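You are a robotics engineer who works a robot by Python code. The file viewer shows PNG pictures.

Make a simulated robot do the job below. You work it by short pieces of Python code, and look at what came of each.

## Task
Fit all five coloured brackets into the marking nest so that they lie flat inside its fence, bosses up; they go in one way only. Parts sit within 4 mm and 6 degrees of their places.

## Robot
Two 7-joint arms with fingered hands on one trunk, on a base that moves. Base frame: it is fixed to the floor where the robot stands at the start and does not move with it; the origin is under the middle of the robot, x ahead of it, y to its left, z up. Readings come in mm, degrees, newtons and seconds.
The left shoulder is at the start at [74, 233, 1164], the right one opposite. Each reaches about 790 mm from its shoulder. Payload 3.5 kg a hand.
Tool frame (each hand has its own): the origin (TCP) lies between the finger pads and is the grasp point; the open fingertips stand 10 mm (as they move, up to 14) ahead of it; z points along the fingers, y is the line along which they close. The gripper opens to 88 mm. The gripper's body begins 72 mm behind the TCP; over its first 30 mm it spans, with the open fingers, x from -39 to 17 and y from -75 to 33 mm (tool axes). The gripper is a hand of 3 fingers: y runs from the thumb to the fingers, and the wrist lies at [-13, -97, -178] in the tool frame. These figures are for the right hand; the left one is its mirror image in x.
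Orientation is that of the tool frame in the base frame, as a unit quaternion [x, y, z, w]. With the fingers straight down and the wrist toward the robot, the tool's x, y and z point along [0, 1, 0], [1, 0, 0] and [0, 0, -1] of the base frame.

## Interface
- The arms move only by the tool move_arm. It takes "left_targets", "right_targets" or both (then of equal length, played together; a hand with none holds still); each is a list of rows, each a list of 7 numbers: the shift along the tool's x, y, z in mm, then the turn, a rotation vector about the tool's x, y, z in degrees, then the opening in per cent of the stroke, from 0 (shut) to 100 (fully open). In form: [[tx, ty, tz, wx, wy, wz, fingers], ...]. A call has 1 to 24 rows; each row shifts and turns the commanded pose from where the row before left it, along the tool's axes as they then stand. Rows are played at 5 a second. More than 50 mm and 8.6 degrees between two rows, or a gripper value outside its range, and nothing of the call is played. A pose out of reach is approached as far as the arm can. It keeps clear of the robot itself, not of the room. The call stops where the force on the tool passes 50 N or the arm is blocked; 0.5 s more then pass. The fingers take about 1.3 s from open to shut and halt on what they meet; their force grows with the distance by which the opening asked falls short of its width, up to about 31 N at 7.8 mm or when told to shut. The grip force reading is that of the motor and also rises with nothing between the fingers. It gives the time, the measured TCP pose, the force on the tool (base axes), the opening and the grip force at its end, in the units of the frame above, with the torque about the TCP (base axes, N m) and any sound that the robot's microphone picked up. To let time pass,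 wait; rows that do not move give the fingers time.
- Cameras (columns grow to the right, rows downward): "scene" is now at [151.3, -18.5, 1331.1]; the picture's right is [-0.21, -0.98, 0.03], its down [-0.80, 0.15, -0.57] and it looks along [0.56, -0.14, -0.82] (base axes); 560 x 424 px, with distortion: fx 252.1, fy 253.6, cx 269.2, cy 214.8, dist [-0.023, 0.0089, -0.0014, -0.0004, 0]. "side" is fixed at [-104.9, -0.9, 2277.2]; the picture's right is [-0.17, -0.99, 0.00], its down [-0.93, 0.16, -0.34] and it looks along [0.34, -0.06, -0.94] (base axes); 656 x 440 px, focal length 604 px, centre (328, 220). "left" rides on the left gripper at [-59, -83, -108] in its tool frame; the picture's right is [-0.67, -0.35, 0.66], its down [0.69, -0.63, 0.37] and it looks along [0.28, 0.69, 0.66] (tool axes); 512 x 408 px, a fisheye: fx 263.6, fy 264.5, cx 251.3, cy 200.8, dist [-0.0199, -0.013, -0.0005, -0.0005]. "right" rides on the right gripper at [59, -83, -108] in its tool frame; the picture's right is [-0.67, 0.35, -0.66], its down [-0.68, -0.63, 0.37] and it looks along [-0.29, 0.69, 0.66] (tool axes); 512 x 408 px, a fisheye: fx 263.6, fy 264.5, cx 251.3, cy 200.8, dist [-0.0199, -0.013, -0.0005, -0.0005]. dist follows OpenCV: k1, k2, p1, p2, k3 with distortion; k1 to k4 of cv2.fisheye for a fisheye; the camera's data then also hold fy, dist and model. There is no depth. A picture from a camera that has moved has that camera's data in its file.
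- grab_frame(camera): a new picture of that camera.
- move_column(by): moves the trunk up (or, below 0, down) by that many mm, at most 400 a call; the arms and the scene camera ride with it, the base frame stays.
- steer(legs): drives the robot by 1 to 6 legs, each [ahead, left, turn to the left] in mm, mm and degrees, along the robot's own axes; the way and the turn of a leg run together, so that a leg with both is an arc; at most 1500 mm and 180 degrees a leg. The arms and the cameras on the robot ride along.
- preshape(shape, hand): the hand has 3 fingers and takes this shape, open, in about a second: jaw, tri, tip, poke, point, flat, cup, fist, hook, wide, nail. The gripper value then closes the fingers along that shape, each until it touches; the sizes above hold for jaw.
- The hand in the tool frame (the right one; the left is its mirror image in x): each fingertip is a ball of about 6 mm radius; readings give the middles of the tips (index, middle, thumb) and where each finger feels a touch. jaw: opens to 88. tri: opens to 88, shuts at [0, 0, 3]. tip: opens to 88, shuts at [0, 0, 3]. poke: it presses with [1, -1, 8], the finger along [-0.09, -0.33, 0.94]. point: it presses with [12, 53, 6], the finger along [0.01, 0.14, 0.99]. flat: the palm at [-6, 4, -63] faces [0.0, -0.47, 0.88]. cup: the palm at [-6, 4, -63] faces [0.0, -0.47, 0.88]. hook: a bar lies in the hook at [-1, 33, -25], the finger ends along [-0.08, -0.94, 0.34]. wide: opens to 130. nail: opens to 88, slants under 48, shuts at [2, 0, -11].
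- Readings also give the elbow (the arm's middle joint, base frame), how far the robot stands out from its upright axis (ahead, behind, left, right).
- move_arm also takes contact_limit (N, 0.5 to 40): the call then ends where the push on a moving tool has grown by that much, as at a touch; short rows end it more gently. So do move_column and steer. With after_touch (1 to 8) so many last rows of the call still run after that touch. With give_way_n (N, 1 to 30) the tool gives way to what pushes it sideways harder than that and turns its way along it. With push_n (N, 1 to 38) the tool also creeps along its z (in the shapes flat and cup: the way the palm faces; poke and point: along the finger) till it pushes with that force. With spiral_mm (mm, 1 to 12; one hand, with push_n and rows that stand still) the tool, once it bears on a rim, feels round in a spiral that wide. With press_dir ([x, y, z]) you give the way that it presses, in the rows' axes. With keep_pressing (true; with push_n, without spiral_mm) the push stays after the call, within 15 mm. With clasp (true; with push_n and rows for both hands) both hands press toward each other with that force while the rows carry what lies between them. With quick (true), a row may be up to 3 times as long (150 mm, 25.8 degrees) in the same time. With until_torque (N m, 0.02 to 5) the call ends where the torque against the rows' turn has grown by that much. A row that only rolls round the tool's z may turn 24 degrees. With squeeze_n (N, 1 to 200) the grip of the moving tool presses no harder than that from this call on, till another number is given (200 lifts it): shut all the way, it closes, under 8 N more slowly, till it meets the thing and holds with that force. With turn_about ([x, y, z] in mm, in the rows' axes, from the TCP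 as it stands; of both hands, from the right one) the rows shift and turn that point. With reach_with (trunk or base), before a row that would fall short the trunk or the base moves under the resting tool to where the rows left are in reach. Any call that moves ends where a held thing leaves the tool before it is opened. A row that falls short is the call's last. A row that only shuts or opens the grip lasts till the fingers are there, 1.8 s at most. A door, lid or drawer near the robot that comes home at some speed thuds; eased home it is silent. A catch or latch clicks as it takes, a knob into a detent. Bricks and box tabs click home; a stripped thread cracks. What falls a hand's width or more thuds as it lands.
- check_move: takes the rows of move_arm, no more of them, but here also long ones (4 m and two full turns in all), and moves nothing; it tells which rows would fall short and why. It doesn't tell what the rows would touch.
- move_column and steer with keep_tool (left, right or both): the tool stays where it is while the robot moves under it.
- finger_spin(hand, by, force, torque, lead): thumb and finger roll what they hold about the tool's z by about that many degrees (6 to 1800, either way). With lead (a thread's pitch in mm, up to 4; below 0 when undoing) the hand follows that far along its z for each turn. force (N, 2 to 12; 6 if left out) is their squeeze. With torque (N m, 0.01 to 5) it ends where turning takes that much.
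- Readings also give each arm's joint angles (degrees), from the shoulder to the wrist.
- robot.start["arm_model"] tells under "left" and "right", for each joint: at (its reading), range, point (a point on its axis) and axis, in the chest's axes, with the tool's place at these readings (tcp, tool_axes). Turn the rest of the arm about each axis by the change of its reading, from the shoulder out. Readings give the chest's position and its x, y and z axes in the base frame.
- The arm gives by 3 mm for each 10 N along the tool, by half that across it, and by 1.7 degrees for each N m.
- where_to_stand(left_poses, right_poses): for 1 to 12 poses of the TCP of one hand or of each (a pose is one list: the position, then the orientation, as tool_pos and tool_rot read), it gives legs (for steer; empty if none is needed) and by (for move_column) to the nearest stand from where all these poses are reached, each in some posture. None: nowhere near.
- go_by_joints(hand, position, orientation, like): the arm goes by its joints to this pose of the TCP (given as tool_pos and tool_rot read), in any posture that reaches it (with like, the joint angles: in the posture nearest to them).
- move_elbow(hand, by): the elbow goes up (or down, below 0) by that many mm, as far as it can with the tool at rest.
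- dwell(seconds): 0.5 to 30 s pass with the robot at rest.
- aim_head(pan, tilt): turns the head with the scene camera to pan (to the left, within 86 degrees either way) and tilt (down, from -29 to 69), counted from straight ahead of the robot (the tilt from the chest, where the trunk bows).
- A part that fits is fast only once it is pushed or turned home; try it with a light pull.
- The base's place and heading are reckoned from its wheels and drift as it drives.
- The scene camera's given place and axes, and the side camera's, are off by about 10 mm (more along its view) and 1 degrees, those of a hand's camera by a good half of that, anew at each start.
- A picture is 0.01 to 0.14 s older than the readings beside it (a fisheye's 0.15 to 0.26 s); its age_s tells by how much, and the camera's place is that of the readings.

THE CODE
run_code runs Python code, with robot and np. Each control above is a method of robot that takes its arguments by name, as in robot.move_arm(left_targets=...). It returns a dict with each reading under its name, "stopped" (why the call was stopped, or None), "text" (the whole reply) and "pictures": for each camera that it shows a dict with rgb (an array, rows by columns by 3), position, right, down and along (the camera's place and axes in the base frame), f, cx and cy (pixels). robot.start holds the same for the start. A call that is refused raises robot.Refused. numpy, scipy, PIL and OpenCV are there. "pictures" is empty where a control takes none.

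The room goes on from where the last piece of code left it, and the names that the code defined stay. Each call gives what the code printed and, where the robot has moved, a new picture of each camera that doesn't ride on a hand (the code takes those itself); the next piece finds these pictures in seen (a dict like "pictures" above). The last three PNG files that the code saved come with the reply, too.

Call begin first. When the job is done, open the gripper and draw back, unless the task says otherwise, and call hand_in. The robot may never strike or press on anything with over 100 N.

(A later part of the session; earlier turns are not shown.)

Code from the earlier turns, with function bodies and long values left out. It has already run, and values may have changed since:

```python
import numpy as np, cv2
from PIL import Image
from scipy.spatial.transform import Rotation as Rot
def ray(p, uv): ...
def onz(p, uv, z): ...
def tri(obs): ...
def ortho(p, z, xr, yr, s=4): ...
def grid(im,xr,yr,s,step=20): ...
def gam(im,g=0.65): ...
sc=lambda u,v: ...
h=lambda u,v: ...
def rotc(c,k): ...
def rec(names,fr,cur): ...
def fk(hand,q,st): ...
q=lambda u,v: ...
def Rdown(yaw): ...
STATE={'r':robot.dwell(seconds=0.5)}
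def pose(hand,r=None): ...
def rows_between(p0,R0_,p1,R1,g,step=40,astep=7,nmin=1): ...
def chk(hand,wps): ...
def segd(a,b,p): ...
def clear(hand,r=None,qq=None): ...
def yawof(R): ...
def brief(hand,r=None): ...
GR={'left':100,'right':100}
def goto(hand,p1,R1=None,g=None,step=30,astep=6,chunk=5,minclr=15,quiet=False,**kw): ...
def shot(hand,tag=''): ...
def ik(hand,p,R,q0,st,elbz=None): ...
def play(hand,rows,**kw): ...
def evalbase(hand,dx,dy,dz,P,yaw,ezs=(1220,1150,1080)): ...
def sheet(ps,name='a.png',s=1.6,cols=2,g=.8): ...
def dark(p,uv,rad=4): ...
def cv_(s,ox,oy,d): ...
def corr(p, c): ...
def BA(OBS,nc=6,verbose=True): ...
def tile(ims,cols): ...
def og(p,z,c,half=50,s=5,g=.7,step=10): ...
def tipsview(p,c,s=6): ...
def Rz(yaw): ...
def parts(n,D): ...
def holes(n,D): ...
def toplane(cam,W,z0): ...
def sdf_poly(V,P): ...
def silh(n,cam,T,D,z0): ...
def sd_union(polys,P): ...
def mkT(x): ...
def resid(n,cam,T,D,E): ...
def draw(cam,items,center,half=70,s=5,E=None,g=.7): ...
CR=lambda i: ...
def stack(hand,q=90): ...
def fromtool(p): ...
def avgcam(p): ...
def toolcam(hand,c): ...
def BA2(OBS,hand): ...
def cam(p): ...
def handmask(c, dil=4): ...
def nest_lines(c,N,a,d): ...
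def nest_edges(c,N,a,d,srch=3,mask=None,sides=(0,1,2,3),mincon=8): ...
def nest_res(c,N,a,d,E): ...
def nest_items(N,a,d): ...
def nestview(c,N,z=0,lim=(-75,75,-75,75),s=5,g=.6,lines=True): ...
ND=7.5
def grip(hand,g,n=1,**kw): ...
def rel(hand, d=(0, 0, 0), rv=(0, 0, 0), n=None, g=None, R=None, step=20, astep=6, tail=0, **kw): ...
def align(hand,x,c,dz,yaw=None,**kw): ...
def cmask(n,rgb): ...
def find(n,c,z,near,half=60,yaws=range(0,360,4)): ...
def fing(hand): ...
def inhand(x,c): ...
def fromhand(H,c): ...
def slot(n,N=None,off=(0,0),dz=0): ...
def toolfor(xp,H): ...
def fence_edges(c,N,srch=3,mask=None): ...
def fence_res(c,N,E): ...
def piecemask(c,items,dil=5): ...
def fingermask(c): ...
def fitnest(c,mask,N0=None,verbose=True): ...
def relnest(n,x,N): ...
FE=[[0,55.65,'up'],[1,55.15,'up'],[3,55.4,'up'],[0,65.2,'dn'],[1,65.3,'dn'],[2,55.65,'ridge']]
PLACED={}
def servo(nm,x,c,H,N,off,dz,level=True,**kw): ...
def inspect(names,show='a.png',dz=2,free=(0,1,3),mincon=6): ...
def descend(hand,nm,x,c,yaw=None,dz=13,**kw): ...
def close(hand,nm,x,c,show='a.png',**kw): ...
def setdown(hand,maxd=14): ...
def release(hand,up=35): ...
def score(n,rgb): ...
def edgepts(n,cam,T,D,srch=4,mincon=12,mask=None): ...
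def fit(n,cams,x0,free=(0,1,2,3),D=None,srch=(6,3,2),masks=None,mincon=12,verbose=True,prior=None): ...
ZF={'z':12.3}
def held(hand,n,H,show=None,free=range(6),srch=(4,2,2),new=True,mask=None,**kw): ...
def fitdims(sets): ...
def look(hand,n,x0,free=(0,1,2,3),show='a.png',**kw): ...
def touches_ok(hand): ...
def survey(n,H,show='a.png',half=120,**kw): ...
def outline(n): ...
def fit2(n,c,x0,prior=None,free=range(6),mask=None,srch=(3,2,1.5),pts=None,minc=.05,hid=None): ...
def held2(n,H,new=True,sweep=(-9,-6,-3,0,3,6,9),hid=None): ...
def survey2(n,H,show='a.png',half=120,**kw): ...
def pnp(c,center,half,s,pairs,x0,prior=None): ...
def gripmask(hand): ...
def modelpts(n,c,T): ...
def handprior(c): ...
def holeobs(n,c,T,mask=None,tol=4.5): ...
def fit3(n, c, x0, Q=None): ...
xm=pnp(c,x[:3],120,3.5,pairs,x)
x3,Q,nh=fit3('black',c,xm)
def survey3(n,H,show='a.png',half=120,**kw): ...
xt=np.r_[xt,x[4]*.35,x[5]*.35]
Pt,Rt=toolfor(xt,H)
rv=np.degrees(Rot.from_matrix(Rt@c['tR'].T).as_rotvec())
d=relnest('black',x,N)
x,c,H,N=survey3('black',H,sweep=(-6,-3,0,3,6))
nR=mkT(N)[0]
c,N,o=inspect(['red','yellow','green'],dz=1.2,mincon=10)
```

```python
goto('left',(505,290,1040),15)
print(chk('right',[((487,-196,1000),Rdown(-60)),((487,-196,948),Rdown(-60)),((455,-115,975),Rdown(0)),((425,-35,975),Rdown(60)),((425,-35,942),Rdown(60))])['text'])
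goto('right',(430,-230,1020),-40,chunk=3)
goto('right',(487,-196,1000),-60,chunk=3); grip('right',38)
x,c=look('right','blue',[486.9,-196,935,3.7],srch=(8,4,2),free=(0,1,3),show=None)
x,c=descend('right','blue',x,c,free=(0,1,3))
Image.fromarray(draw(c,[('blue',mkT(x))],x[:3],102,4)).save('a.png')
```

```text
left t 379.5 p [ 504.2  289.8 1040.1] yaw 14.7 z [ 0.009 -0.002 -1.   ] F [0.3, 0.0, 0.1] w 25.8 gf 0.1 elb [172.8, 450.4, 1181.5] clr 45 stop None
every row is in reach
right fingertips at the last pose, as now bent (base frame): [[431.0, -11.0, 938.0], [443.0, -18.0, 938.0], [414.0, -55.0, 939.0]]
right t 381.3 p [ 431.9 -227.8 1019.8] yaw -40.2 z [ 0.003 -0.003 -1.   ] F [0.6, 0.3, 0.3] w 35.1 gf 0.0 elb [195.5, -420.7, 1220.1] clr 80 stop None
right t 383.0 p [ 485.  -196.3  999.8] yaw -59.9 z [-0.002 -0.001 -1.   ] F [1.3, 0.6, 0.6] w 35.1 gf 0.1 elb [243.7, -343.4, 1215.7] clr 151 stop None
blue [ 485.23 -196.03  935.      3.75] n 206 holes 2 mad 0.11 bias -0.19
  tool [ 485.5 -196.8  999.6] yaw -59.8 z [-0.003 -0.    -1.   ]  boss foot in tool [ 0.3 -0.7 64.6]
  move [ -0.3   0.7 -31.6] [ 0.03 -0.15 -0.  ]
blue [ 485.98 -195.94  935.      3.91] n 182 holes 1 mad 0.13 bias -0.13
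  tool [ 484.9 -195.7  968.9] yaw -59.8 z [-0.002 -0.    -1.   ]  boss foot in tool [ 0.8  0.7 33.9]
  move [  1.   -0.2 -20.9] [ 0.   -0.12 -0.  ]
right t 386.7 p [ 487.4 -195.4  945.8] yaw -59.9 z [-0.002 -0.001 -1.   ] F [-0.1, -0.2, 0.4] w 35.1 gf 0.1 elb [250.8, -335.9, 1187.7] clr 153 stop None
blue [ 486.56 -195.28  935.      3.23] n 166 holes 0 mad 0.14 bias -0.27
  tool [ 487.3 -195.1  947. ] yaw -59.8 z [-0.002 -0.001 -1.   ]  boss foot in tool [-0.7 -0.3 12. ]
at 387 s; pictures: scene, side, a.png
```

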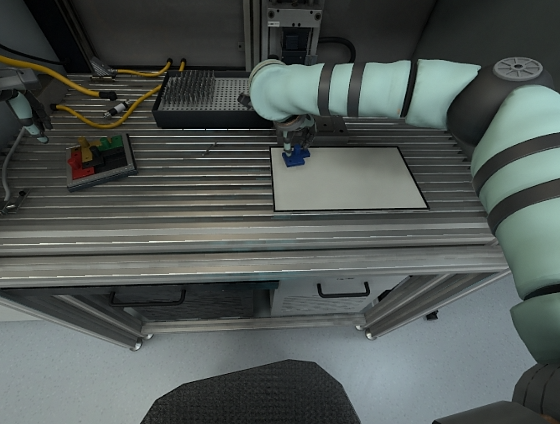

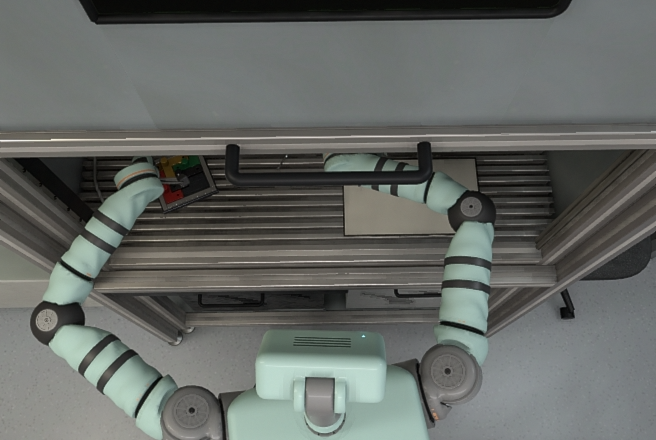

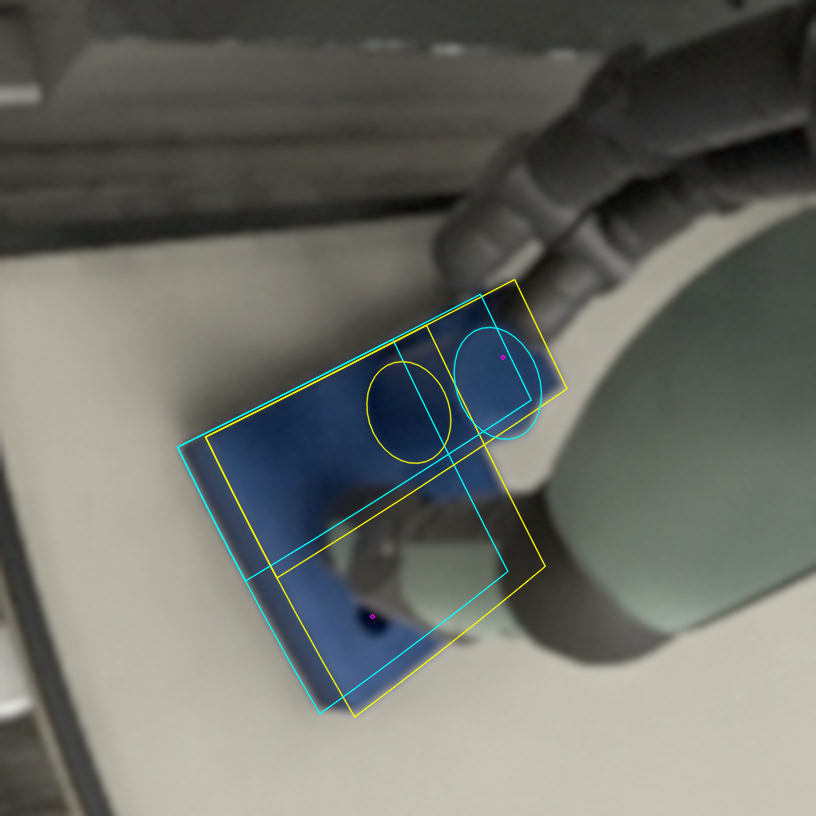

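```python
ZF['z']=12.3
play('right',[[-.5,-.2,-.6,0,0,0,GR['right']]])
x,c,H=close('right','blue',x,c)
assert touches_ok('right')
rel('right',(0,0,10),n=2); x,c,H=held('right','blue',H,None); fing('right')
assert touches_ok('right')
rel('right',(0,0,14),n=2)
goto('right',(450,-120,972),-10,step=25,chunk=20); fing('right')
goto('right',(425,-35,968),60,step=25,chunk=20); fing('right')
goto('right',(425,-35,954),60,step=10)
r=setdown('right',16)
assert pose('right')[0][2]<947
release('right',50)
goto('right',(400,-180,1030),10,chunk=4); goto('right',(350,-300,1040),-15,chunk=3)
goto('left',(470,130,1030),-10,chunk=3); grip('left',38)
goto('left',(427,-33,1000),-45,chunk=10)
c=cam(shot('left')); x=find('blue',c,930.3,(427,-35),half=30); print(x)
x,c=look('left','blue',x,free=(0,1,3))
```

```text
390.0 w 12.9 gf 4.6 [[7.2, 10.8, 2.7], [-6.9, 12.0, 3.4], [-0.3, -11.4, 1.5]] [[3.9, 7.0, 2.8], [-5.2, 7.7, 1.7], [-0.7, -7.7, 2.0]]
   390.6 w 11.8 gf 9.4 [[6.5, 10.2, 3.4], [-6.9, 12.0, 3.4], [0.3, -10.6, 1.8]] [[4.7, 6.4, 3.3], [-5.2, 8.8, 3.5], [0.8, -7.3, 2.4]]
blue t 391.1 x [487.5, -196.4, 934.7, -0.5, 0.4, -0.2] in tool [-0.4   1.14 12.27] dyaw 59.30 up [-0.5  0.2] n 151 {'mad': 0.09, 'n': 167.0, 'of': 222.0, 'nh': 1.0, 'inl': 89.0, 'bias': -0.07}
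   391.1 w 9.7 gf 8.4 [[6.5, 10.2, 3.4], [-8.1, 10.1, 3.3], [0.3, -10.6, 1.8]] [[3.9, 6.9, 3.1], [-6.4, 8.4, 3.2], [-0.3, -7.2, 1.6]]
blue t 392.5 x [486.9, -197.8, 944.8, -0.6, 1.9, -0.7] in tool [-0.09  1.01 12.5 ] dyaw 59.20 up [-1.7  1.3] n 155 {'mad': 0.13, 'n': 167.0, 'of': 222.0, 'nh': 1.0, 'inl': 89.0, 'bias': -0.17}
   392.5 w 9.2 gf 10.9 [[6.5, 10.2, 3.4], [-8.1, 10.1, 3.3], [-0.3, -11.1, 1.7]] [[4.1, 7.4, 3.1], [-5.8, 7.7, 3.5], [-0.5, -6.2, 1.8]]
right t 395.7 p [ 448.7 -121.3  973.8] yaw -10.0 z [ 0.001 -0.002 -1.   ] F [-0.5, -0.8, -1.2] w 8.9 gf 8.2 elb [230.2, -381.5, 1175.2] clr 113 stop None
   395.7 w 8.9 gf 8.2 [[6.5, 10.2, 3.4], [-8.0, 9.7, 3.3], [-0.3, -11.1, 1.7]] [[4.3, 7.3, 3.1], [-5.1, 6.6, 3.1], [0.1, -7.0, 1.3]]
right t 398.6 p [425.3 -34.7 966.5] yaw 60.0 z [ 0.005  0.005 -1.   ] F [0.4, 0.5, -1.0] w 9.7 gf 10.8 elb [231.6, -372.4, 1130.5] clr 121 stop None
   398.6 w 9.7 gf 10.8 [[6.9, 8.9, 3.0], [-8.0, 9.7, 3.3], [1.2, -10.8, 2.0]] [[4.9, 7.0, 3.7], [-5.4, 7.4, 2.6], [0.2, -7.0, 1.7]]
right t 399.5 p [424.3 -36.2 953.4] yaw 60.0 z [-0.006 -0.    -1.   ] F [0.1, -0.2, -0.5] w 9.7 gf 10.3 elb [234.6, -370.0, 1124.6] clr 122 stop None
    ["stopped in row 10 (right hand): the force on the tool changed by as much as was asked; the commanded pose now lies on the row's line, as far along as the tool got"]
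right t 402.1 p [424.6 -35.3 940.5] yaw 60.0 z [-0.004 -0.001 -1.   ] F [0.4, 0.9, 0.0] w 9.2 gf 12.2 elb [229.9, -370.4, 1117.3] clr 123 stop stopped in row 10 (right hand): the force on the tool changed by as much as was asked; the commanded pose now lies on the row's line, as far along as the tool got
   404.1 w 32.1 gf 0.0 [[7.1, 22.4, 3.2], [-7.6, 21.8, 4.0], [0.7, -23.0, 2.4]] None
right t 408.4 p [ 397.2 -181.  1031.8] yaw 10.1 z [ 0.001  0.002 -1.   ] F [-0.3, 0.1, 0.4] w 32.4 gf 0.1 elb [159.7, -459.9, 1210.2] clr 49 stop None
right t 410.5 p [ 350.8 -300.  1039. ] yaw -14.7 z [ 0.002 -0.003 -1.   ] F [-0.7, -0.3, -0.3] w 32.4 gf 0.1 elb [65.1, -510.3, 1237.2] clr 66 stop None
left t 412.7 p [ 469.2  130.9 1028.9] yaw -10.3 z [ 0.  0. -1.] F [0.2, 0.1, -0.2] w 25.8 gf 0.1 elb [214.4, 398.3, 1166.4] clr 85 stop None
left t 415.1 p [ 425.8  -34.7 1001.7] yaw -45.1 z [ 0.001 -0.002 -1.   ] F [0.4, 0.3, -0.1] w 33.0 gf 0.1 elb [256.9, 307.4, 1132.5] clr 125 stop None
[424.5 -34.5 930.3 120. ]
blue [424.52 -34.69 930.3  120.13] n 195 holes 2 mad 0.41 bias -0.04
  tool [ 425.5  -35.6 1001.1] yaw -45.0 z [ 0.001  0.001 -1.   ]  boss foot in tool [-0.1 -1.3 70.8]
at 416 s; pictures: scene, side, a.png
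```

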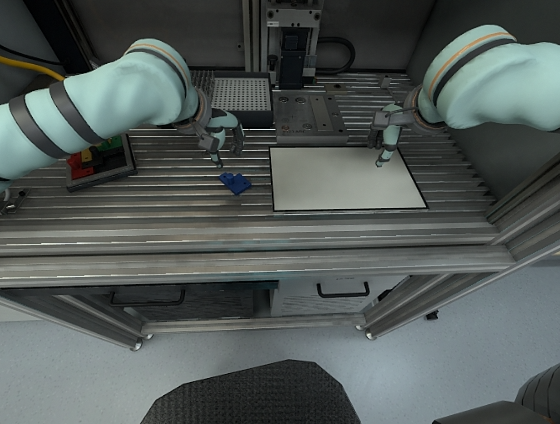

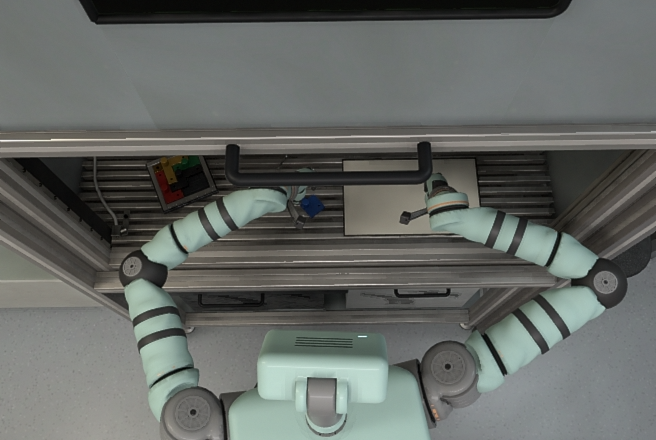

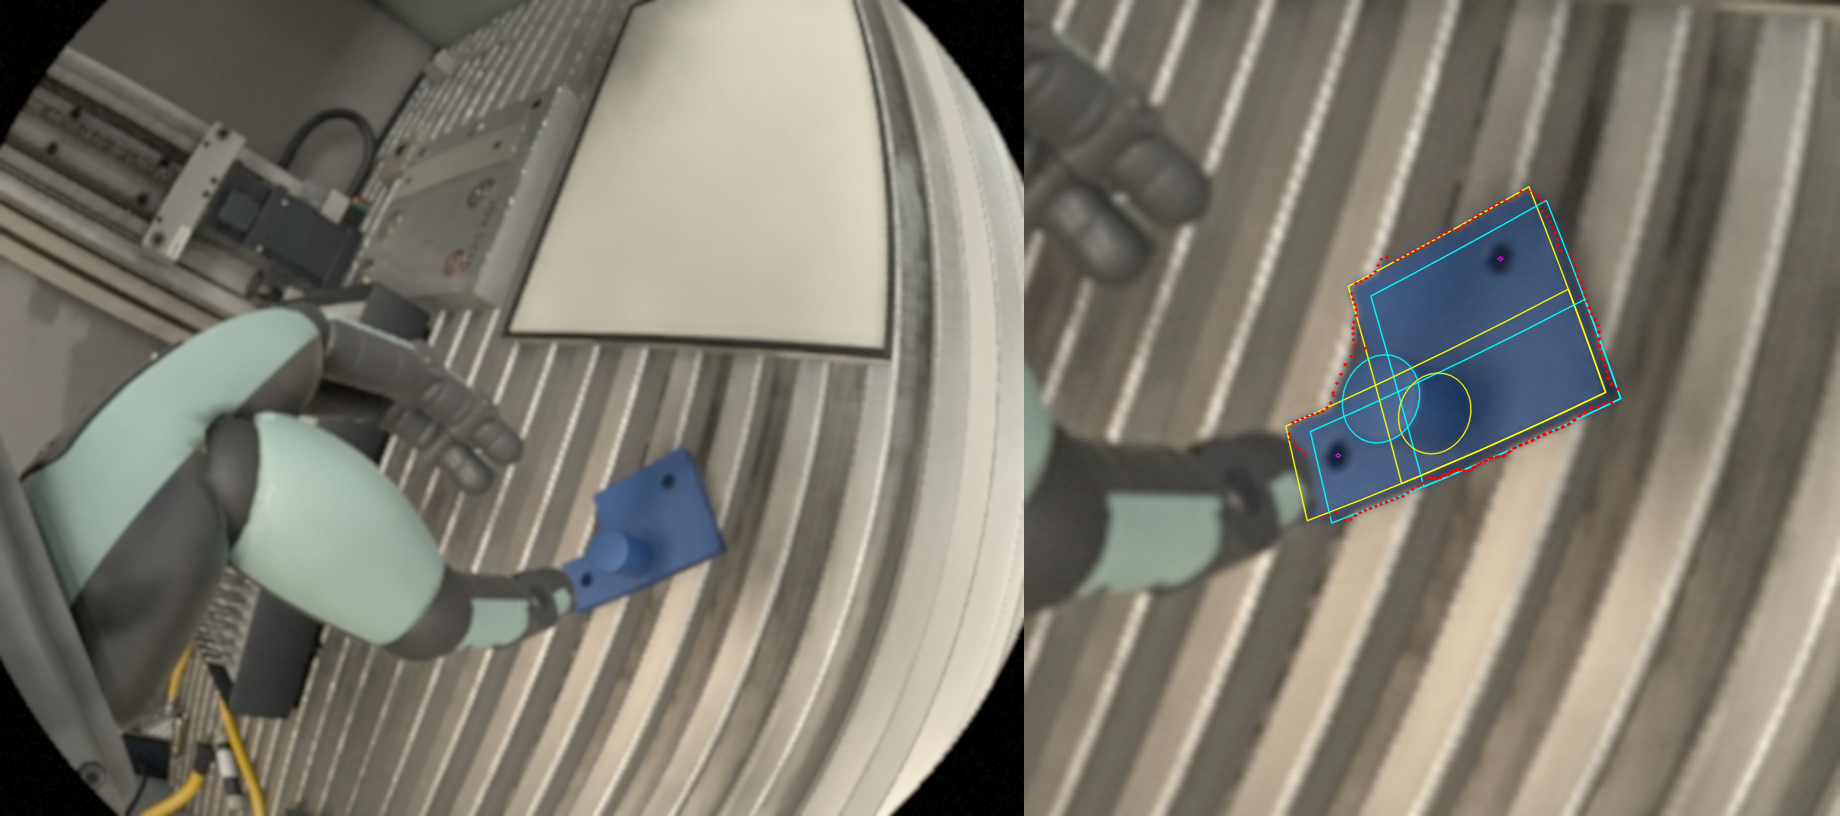

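```python
x,c=descend('left','blue',x,c,yaw=-54,free=(0,1,3))
x,c,H=close('left','blue',x,c,show=None)
assert touches_ok('left')
ZF['z']=float(np.clip(c['tp'][2]-930.3-.5,11.5,13.5)); print(ZF)
rel('left',(0,0,14),n=3); x,c,H=held('left','blue',H,None); fing('left')
assert touches_ok('left')
rel('left',(0,0,14),n=2)
goto('left',(455,60,975),-10,step=25,astep=5,chunk=12); fing('left')
Pt,Rt=toolfor(slot('blue',off=(-.4,.9),dz=36),H); print(Pt,yawof(Rt))
goto('left',(480,130,990),15,step=25,astep=5,chunk=12); fing('left')
goto('left',Pt,Rt,step=25,astep=5,chunk=6); fing('left')
x,c,H,N=survey3('blue',H,half=100)
```

```text
move [ -0.9   0.9 -37.8] [-0.04  0.07 -9.04]
blue [425.27 -34.98 930.3  120.  ] n 174 holes 1 mad 0.16 bias -0.14
  tool [425.4 -34.5 963.4] yaw -53.9 z [ 0.002  0.005 -1.   ]  boss foot in tool [-0.5  0.4 33.1]
  move [ -0.1  -0.4 -20.1] [-0.3   0.09 -0.1 ]
left t 419.4 p [425.7 -32.8 943.9] yaw -54.0 z [-0.001 -0.003 -1.   ] F [0.7, -0.4, -1.3] w 33.0 gf 0.0 elb [249.1, 311.1, 1092.0] clr 127 stop None
blue [424.83 -35.05 930.3  119.99] n 156 holes 2 mad 0.23 bias 0.01
  tool [425.8 -33.  944.4] yaw -53.9 z [-0.001 -0.002 -1.   ]  boss foot in tool [-2.   1.1 14.1]
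blue [424.66 -34.71 930.3  119.81] n 145 holes 1 mad 0.25 bias -0.14
  tool [424.9 -35.4 942. ] yaw -53.9 z [-0.002 -0.003 -1.   ]  boss foot in tool [ 0.3 -0.7 11.7]
   423.1 w 12.6 gf 5.4 [[-7.3, 11.3, 2.5], [7.6, 12.4, 3.1], [-0.3, -10.4, 2.2]] [[-4.6, 6.9, 2.9], [4.2, 8.0, 3.1], [0.3, -7.5, 2.4]]
   423.7 w 11.1 gf 10.0 [[-6.7, 10.1, 2.6], [8.1, 11.0, 2.4], [-0.3, -10.4, 2.2]] [[-5.3, 6.7, 3.3], [5.2, 7.9, 2.3], [0.7, -5.8, 2.1]]
blue t 424.2 x [425.9, -36.3, 929.8, 120.0, 0.2, 0.5] in tool [ 0.18  1.28 12.14] dyaw 173.88 up [0.1 0.6] n 116 {'mad': 0.21, 'n': 167.0, 'of': 222.0, 'nh': 1.0, 'inl': 89.0, 'bias': 0.0}
   424.2 w 10.2 gf 10.6 [[-6.7, 10.1, 2.6], [6.4, 10.9, 3.1], [-0.3, -10.4, 2.2]] [[-5.1, 7.5, 3.0], [5.1, 8.3, 3.3], [0.6, -7.2, 2.3]]
{'z': 11.5}
blue t 425.8 x [425.4, -36.0, 944.6, 121.8, 3.1, 0.5] in tool [ 0.63  0.77 11.43] dyaw 175.70 up [-1.6  2.9] n 115 {'mad': 0.18, 'n': 167.0, 'of': 222.0, 'nh': 1.0, 'inl': 89.0, 'bias': -0.04}
   425.8 w 9.1 gf 9.9 [[-8.4, 8.6, 3.0], [7.4, 11.3, 2.8], [-0.3, -10.4, 2.2]] [[-4.9, 6.8, 2.8], [5.6, 8.0, 2.4], [-0.5, -5.7, 2.4]]
left t 429.0 p [454.6  59.5 972.1] yaw -10.3 z [ 0.001 -0.004 -1.   ] F [0.3, -0.5, -0.7] w 10.6 gf 12.0 elb [240.6, 349.3, 1130.5] clr 102 stop None
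   429.0 w 10.6 gf 12.0 [[-7.0, 8.5, 3.5], [7.4, 11.3, 2.8], [-0.3, -10.4, 2.2]] [[-4.9, 7.2, 2.4], [6.3, 7.4, 2.7], [1.4, -7.0, 2.4]]
[508.07929854 217.59033352 988.28701798] 18.6178209385808
left t 430.6 p [480.8 130.1 991.9] yaw 15.1 z [ 0.003  0.    -1.   ] F [0.0, -0.8, -0.3] w 10.6 gf 12.1 elb [236.5, 368.3, 1157.5] clr 97 stop None
   430.6 w 10.6 gf 12.1 [[-7.0, 8.5, 3.5], [7.4, 11.3, 2.8], [-0.3, -10.4, 2.2]] [[-5.3, 6.9, 3.0], [5.7, 7.8, 3.0], [1.4, -6.3, 1.7]]
left t 432.6 p [507.6 217.6 987.4] yaw 18.7 z [ 0.056 -0.011 -0.998] F [-0.8, 0.9, -0.1] w 11.0 gf 11.9 elb [207.8, 415.1, 1151.5] clr 67 stop None
   432.6 w 11.0 gf 11.9 [[-6.7, 9.1, 1.9], [7.4, 11.3, 2.8], [-0.3, -10.4, 2.2]] [[-3.9, 7.0, 2.4], [5.3, 8.2, 2.8], [-0.3, -7.0, 2.0]]
blue t 433.1 x [507.5, 218.8, 976.1, -167.1, -2.2, -2.4] in tool [ 0.73  0.14 11.56] dyaw -185.80 up [1.4 1.3] {'mad': 0.14, 'n': 108.0, 'of': 208.0, 'nh': 1.0, 'inl': 94.0}
  nest d [-1.31 -1.01  0.2  -0.2 ] [(70, -0.33), (70, 0.07), (12, -0.17), (70, 0.42), (70, -0.07), (0, None)]
  holes 1 in tool [ 1.2  0.1 11.6] rel to slot [-2.29  0.83 34.96  0.07] tilt [-0.9 -1.4] F [0.15, 0.36, -1.52]
   433.1 w 11.0 gf 11.5 [[-6.7, 9.1, 1.9], [7.4, 11.3, 2.8], [-0.3, -10.4, 2.2]] [[-4.5, 6.8, 2.3], [5.7, 7.8, 3.2], [0.4, -6.8, 2.6]]
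at 433 s; pictures: scene, side, a.png
```

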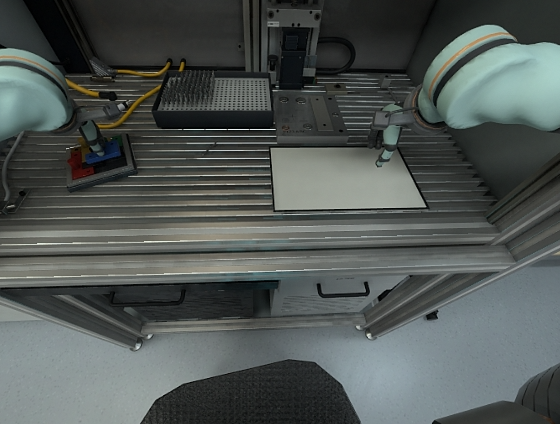

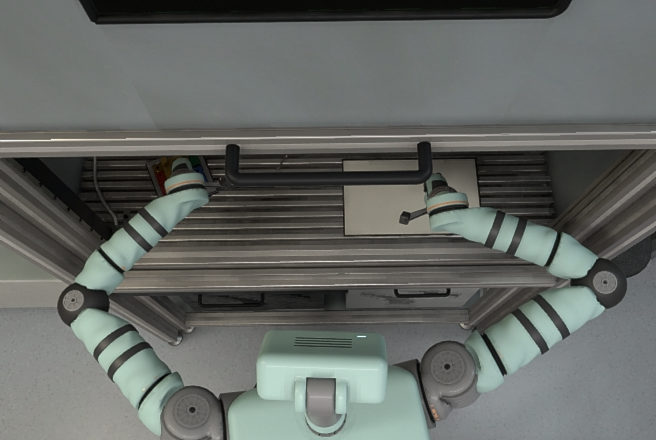

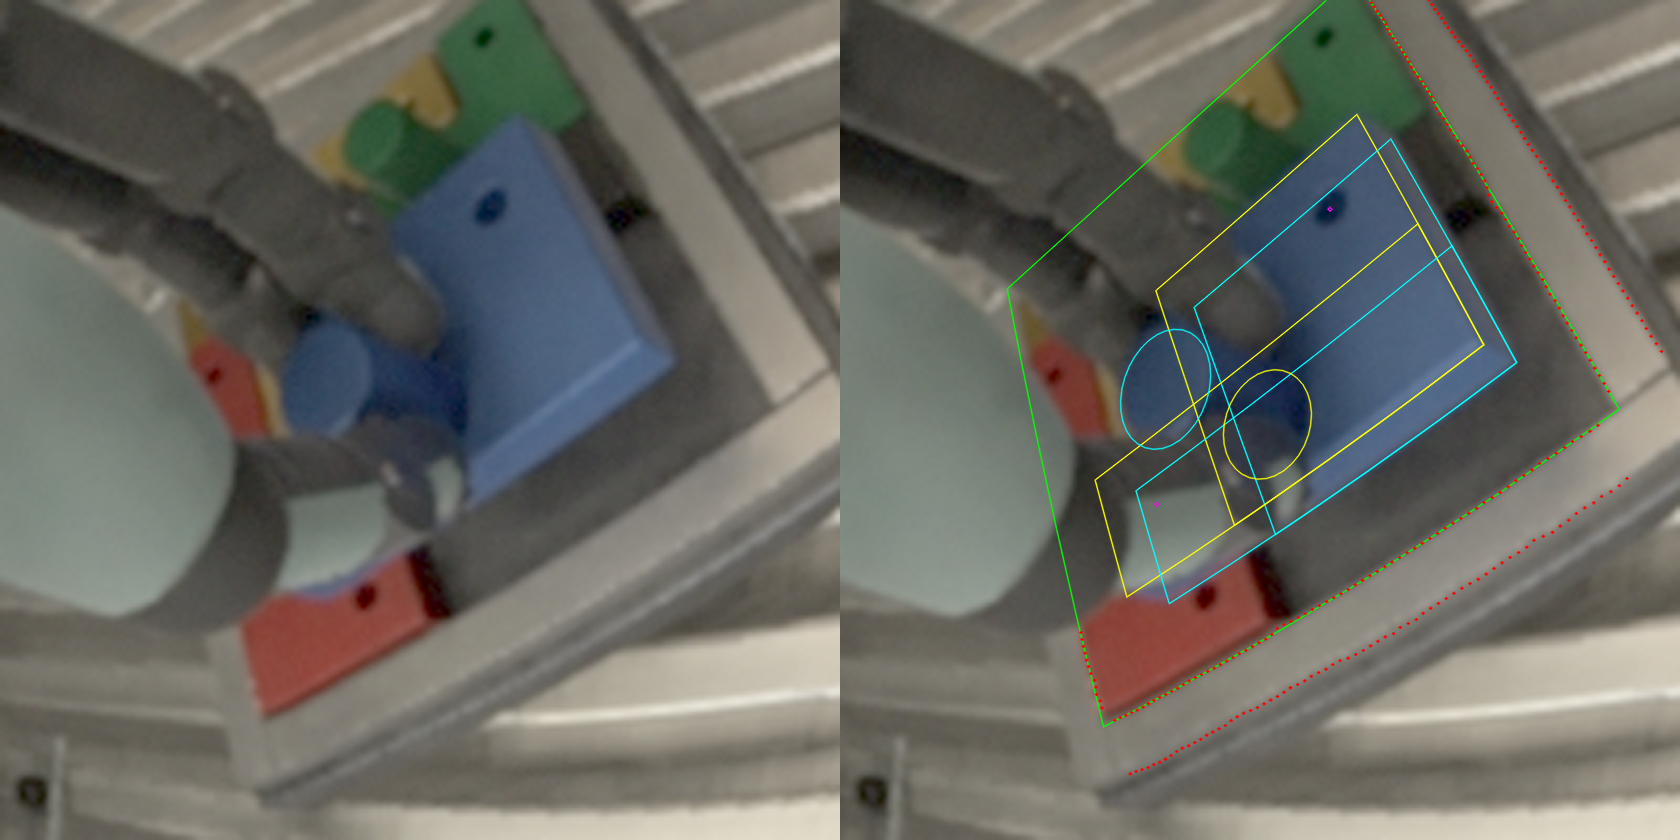

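```python
ZF['z']=12.0
FE_full=list(FE)
x,c,H,N=survey2('blue',H,new=False,sweep=(0,),show=None)
x3,Q,nh=fit3('blue',c,x); x=(x+x3)/2; H=inhand(x,c); print(np.round(relnest('blue',x,N),2),np.round(x[4:],1))
servo('blue',x,c,H,N,(-.4,1.1),13.5,n=5,contact_limit=3)
x,c,H,N=survey2('blue',H,half=100,sweep=(-6,-3,0,3,6))
x3,Q,nh=fit3('blue',c,x); print(np.round(relnest('blue',x3,N),2),np.round(x3[4:],1))
```

```text
blue t 433.1 x [507.6, 218.9, 975.7, -167.2, -2.7, -2.7] in tool [ 0.84  0.3  11.96] dyaw -185.97 up [2.  1.2] {'mad': 0.15, 'n': 106.0, 'of': 207.0, 'nh': 1.0, 'inl': 96.0}
  nest d [-1.31 -1.01  0.2  -0.2 ] [(70, -0.33), (70, 0.07), (12, -0.17), (70, 0.42), (70, -0.07), (0, None)]
  rel to slot [-1.9   1.04 34.62 -1.33] tilt [-2.7 -2.7] F [0.15, 0.36, -1.52]
   433.1 w 11.0 gf 11.5 [[-6.7, 9.1, 1.9], [7.4, 11.3, 2.8], [-0.3, -10.4, 2.2]] [[-4.5, 6.8, 2.3], [5.7, 7.8, 3.2], [0.4, -6.8, 2.6]]
[-2.14  0.98 34.57 -0.79] [-2.3 -2.3]
  move [  1.04  -2.14 -21.11] [2.28 2.31 0.79]
blue t 435.1 x [507.9, 217.0, 955.4, -165.7, 0.7, 0.1] in tool [ 1.01 -0.14 11.18] dyaw -185.06 up [0.7 1.2] {'mad': 0.16, 'n': 109.0, 'of': 208.0, 'nh': 1.0, 'inl': 95.0}
  nest d [-1.15 -0.92  1.52 -0.21] [(42, -0.41), (34, 0.21), (7, -0.2), (70, 0.56), (70, -0.06), (0, None)]
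  rel to slot [ 0.1   0.67 12.99  0.26] tilt [0.7 0.1] F [-0.05, 0.23, -0.79]
   435.1 w 11.0 gf 12.3 [[-6.7, 9.1, 1.9], [7.4, 11.3, 2.8], [-0.3, -10.4, 2.2]] [[-3.5, 6.9, 2.1], [6.1, 7.8, 3.0], [0.2, -6.2, 1.2]]
[-0.42  1.1  12.37  0.13] [0.6 0.6]
at 435 s; pictures: scene, side, a.png
```

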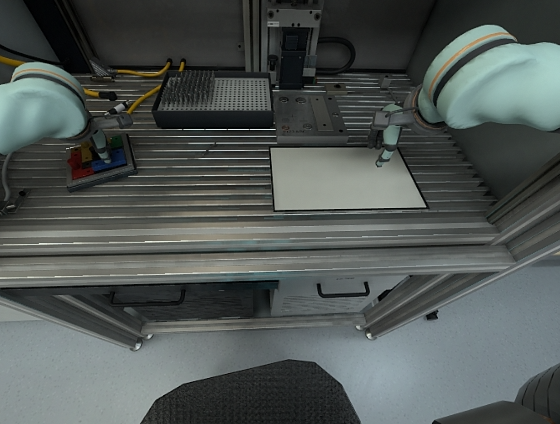

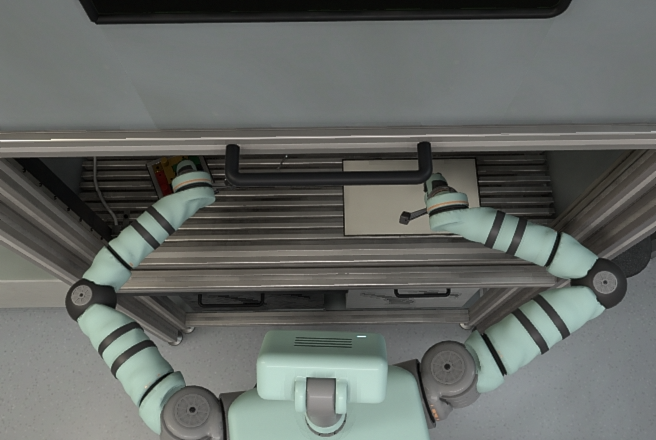

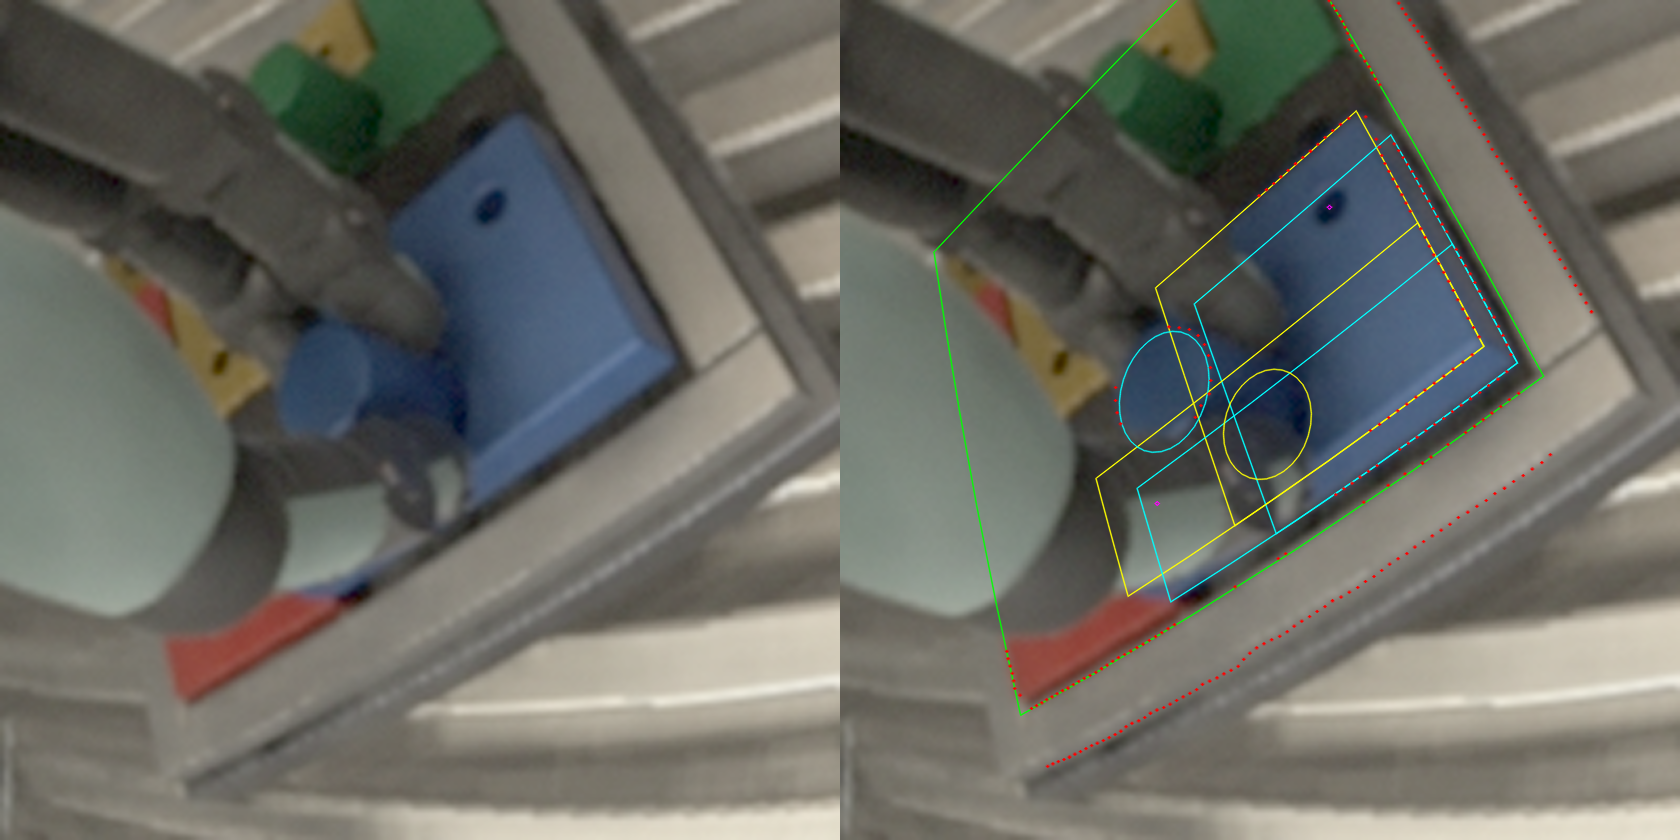

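```python
nR=mkT(N)[0]
r=rel('left',nR@[-.3,.4,0]+[0,0,-15],n=10,contact_limit=3); brief('left')
x,c,H,N=survey2('blue',H,half=100,sweep=(-3,0,3))
```

```text
["stopped in row 10 (left hand): the force on the tool changed by as much as was asked; the commanded pose now lies on the row's line, as far along as the tool got"]
left t 438.0 p [509.7 217.6 953.5] yaw 19.4 z [ 0.014  0.027 -1.   ] F [0.0, 0.8, -0.4] w 11.4 gf 12.0 elb [217.1, 403.6, 1134.6] clr 71 stop stopped in row 10 (left hand): the force on the tool changed by as much as was asked; the commanded pose now lies on the row's line, as far along as the tool got
blue t 438.5 x [509.6, 220.3, 943.1, -166.3, 4.9, -0.1] in tool [ 1.82  1.15 10.48] dyaw -185.71 up [-3.3 -0.5] {'mad': 0.27, 'n': 92.0, 'of': 209.0, 'nh': 1.0, 'inl': 76.0}
  nest d [-0.99  0.22  1.14 -0.35] [(26, -0.46), (40, 0.17), (8, 0.05), (54, 0.42), (70, -0.07), (0, None)]
  rel to slot [-1.53  2.72  1.06 -0.21] tilt [ 4.9 -0.1] F [-0.11, 0.95, 0.04]
   438.5 w 11.4 gf 11.6 [[-6.7, 9.1, 1.9], [7.4, 11.3, 2.8], [1.2, -10.8, 2.3]] [[-3.9, 6.8, 2.3], [6.1, 7.9, 3.2], [1.1, -7.6, 2.0]]
at 438 s; pictures: scene, side, a.png
```

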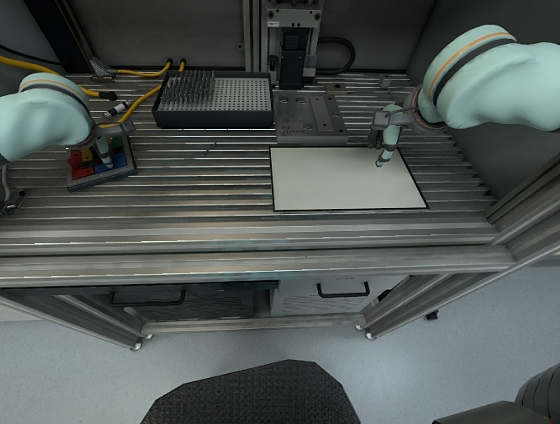

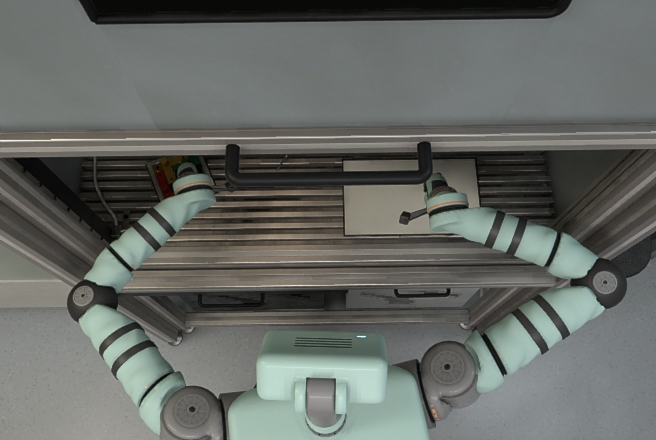

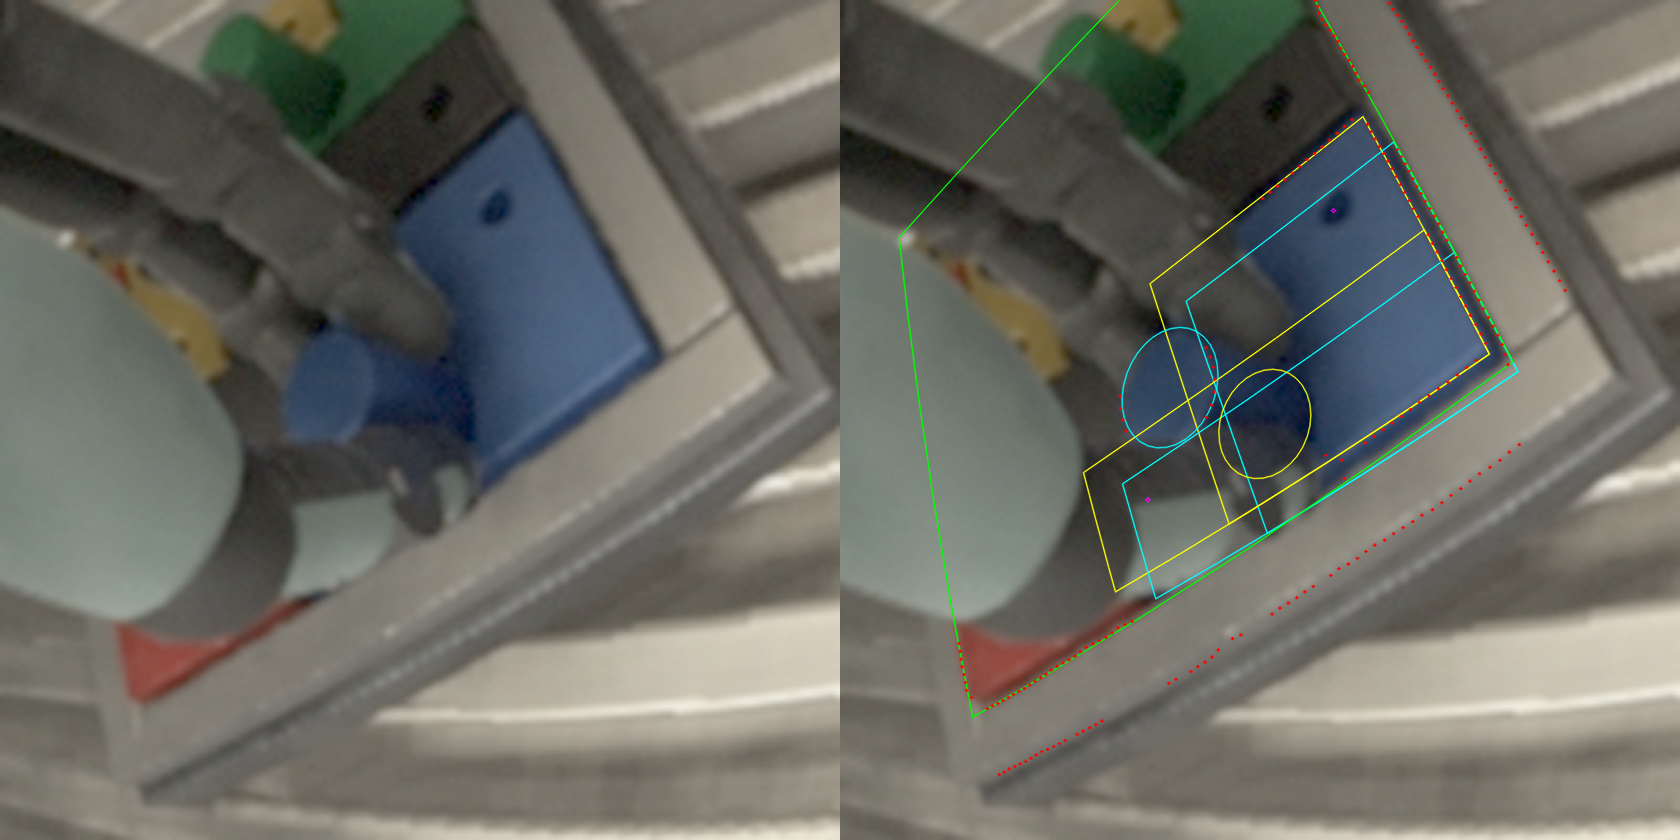

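```python
grip('left',22,squeeze_n=12); grip('left',32); fing('left'); rel('left',(0,0,34),n=4,contact_limit=4); brief('left')
PLACED['blue']=True
FV=[]
for P,yaw in [((535,285,1010),25),((500,262,1015),5),((545,275,1010),55)]:
    goto('left',P,yaw,chunk=3); c=cam(shot('left','final')); N,E=fitnest(c,handmask(c,8)); FV.append((c,N))
Image.fromarray(np.hstack([nestview(c,N,1.2,(-70,70,-70,70),4.2) for c,N in FV])).save('a.png')
Image.fromarray(np.hstack([draw(c,[],N[:3],130,2.3,g=.6) for c,N in FV])).save('b.png')
```

```text
440.4 w 27.7 gf 0.0 [[-6.9, 20.1, 4.5], [7.5, 19.7, 2.9], [-0.8, -21.1, 2.8]] None
left t 442.1 p [509.2 216.  985.3] yaw 19.4 z [ 0.014  0.027 -1.   ] F [0.4, 0.0, 0.0] w 28.6 gf 0.0 elb [212.2, 406.3, 1151.5] clr 71 stop None
left t 443.2 p [ 535.5  288.1 1012.6] yaw 25.1 z [-0.003  0.002 -1.   ] F [-0.2, 0.8, 0.1] w 28.6 gf 0.0 elb [203.3, 419.8, 1163.7] clr 42 stop None
  nest d [ 0.14  0.27  2.63 -0.16] [(70, 0.22), (70, 0.3), (40, -0.17), (70, -0.15), (70, -0.35), (36, 0.25)]
left t 445.4 p [ 500.4  260.6 1012.4] yaw 4.9 z [ 0.  0. -1.] F [-0.3, 0.2, 0.3] w 28.6 gf 0.0 elb [180.6, 445.4, 1157.7] clr 49 stop None
  nest d [-0.8   1.08 -0.19  0.07] [(70, -0.11), (70, 0.55), (25, 0.1), (70, 0.04), (70, -0.26), (3, -0.61)]
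left t 449.1 p [ 546.   273.1 1012.1] yaw 55.3 z [ 0.  0. -1.] F [-0.4, -0.1, 0.4] w 28.6 gf 0.0 elb [238.7, 363.1, 1173.1] clr 74 stop None
  nest d [ 0.83 -0.37  3.21 -0.26] [(70, 0.21), (70, 0.2), (34, -0.48), (70, -0.02), (70, -0.26), (49, 0.32)]
at 450 s; pictures: scene, side, a.png, b.png
```

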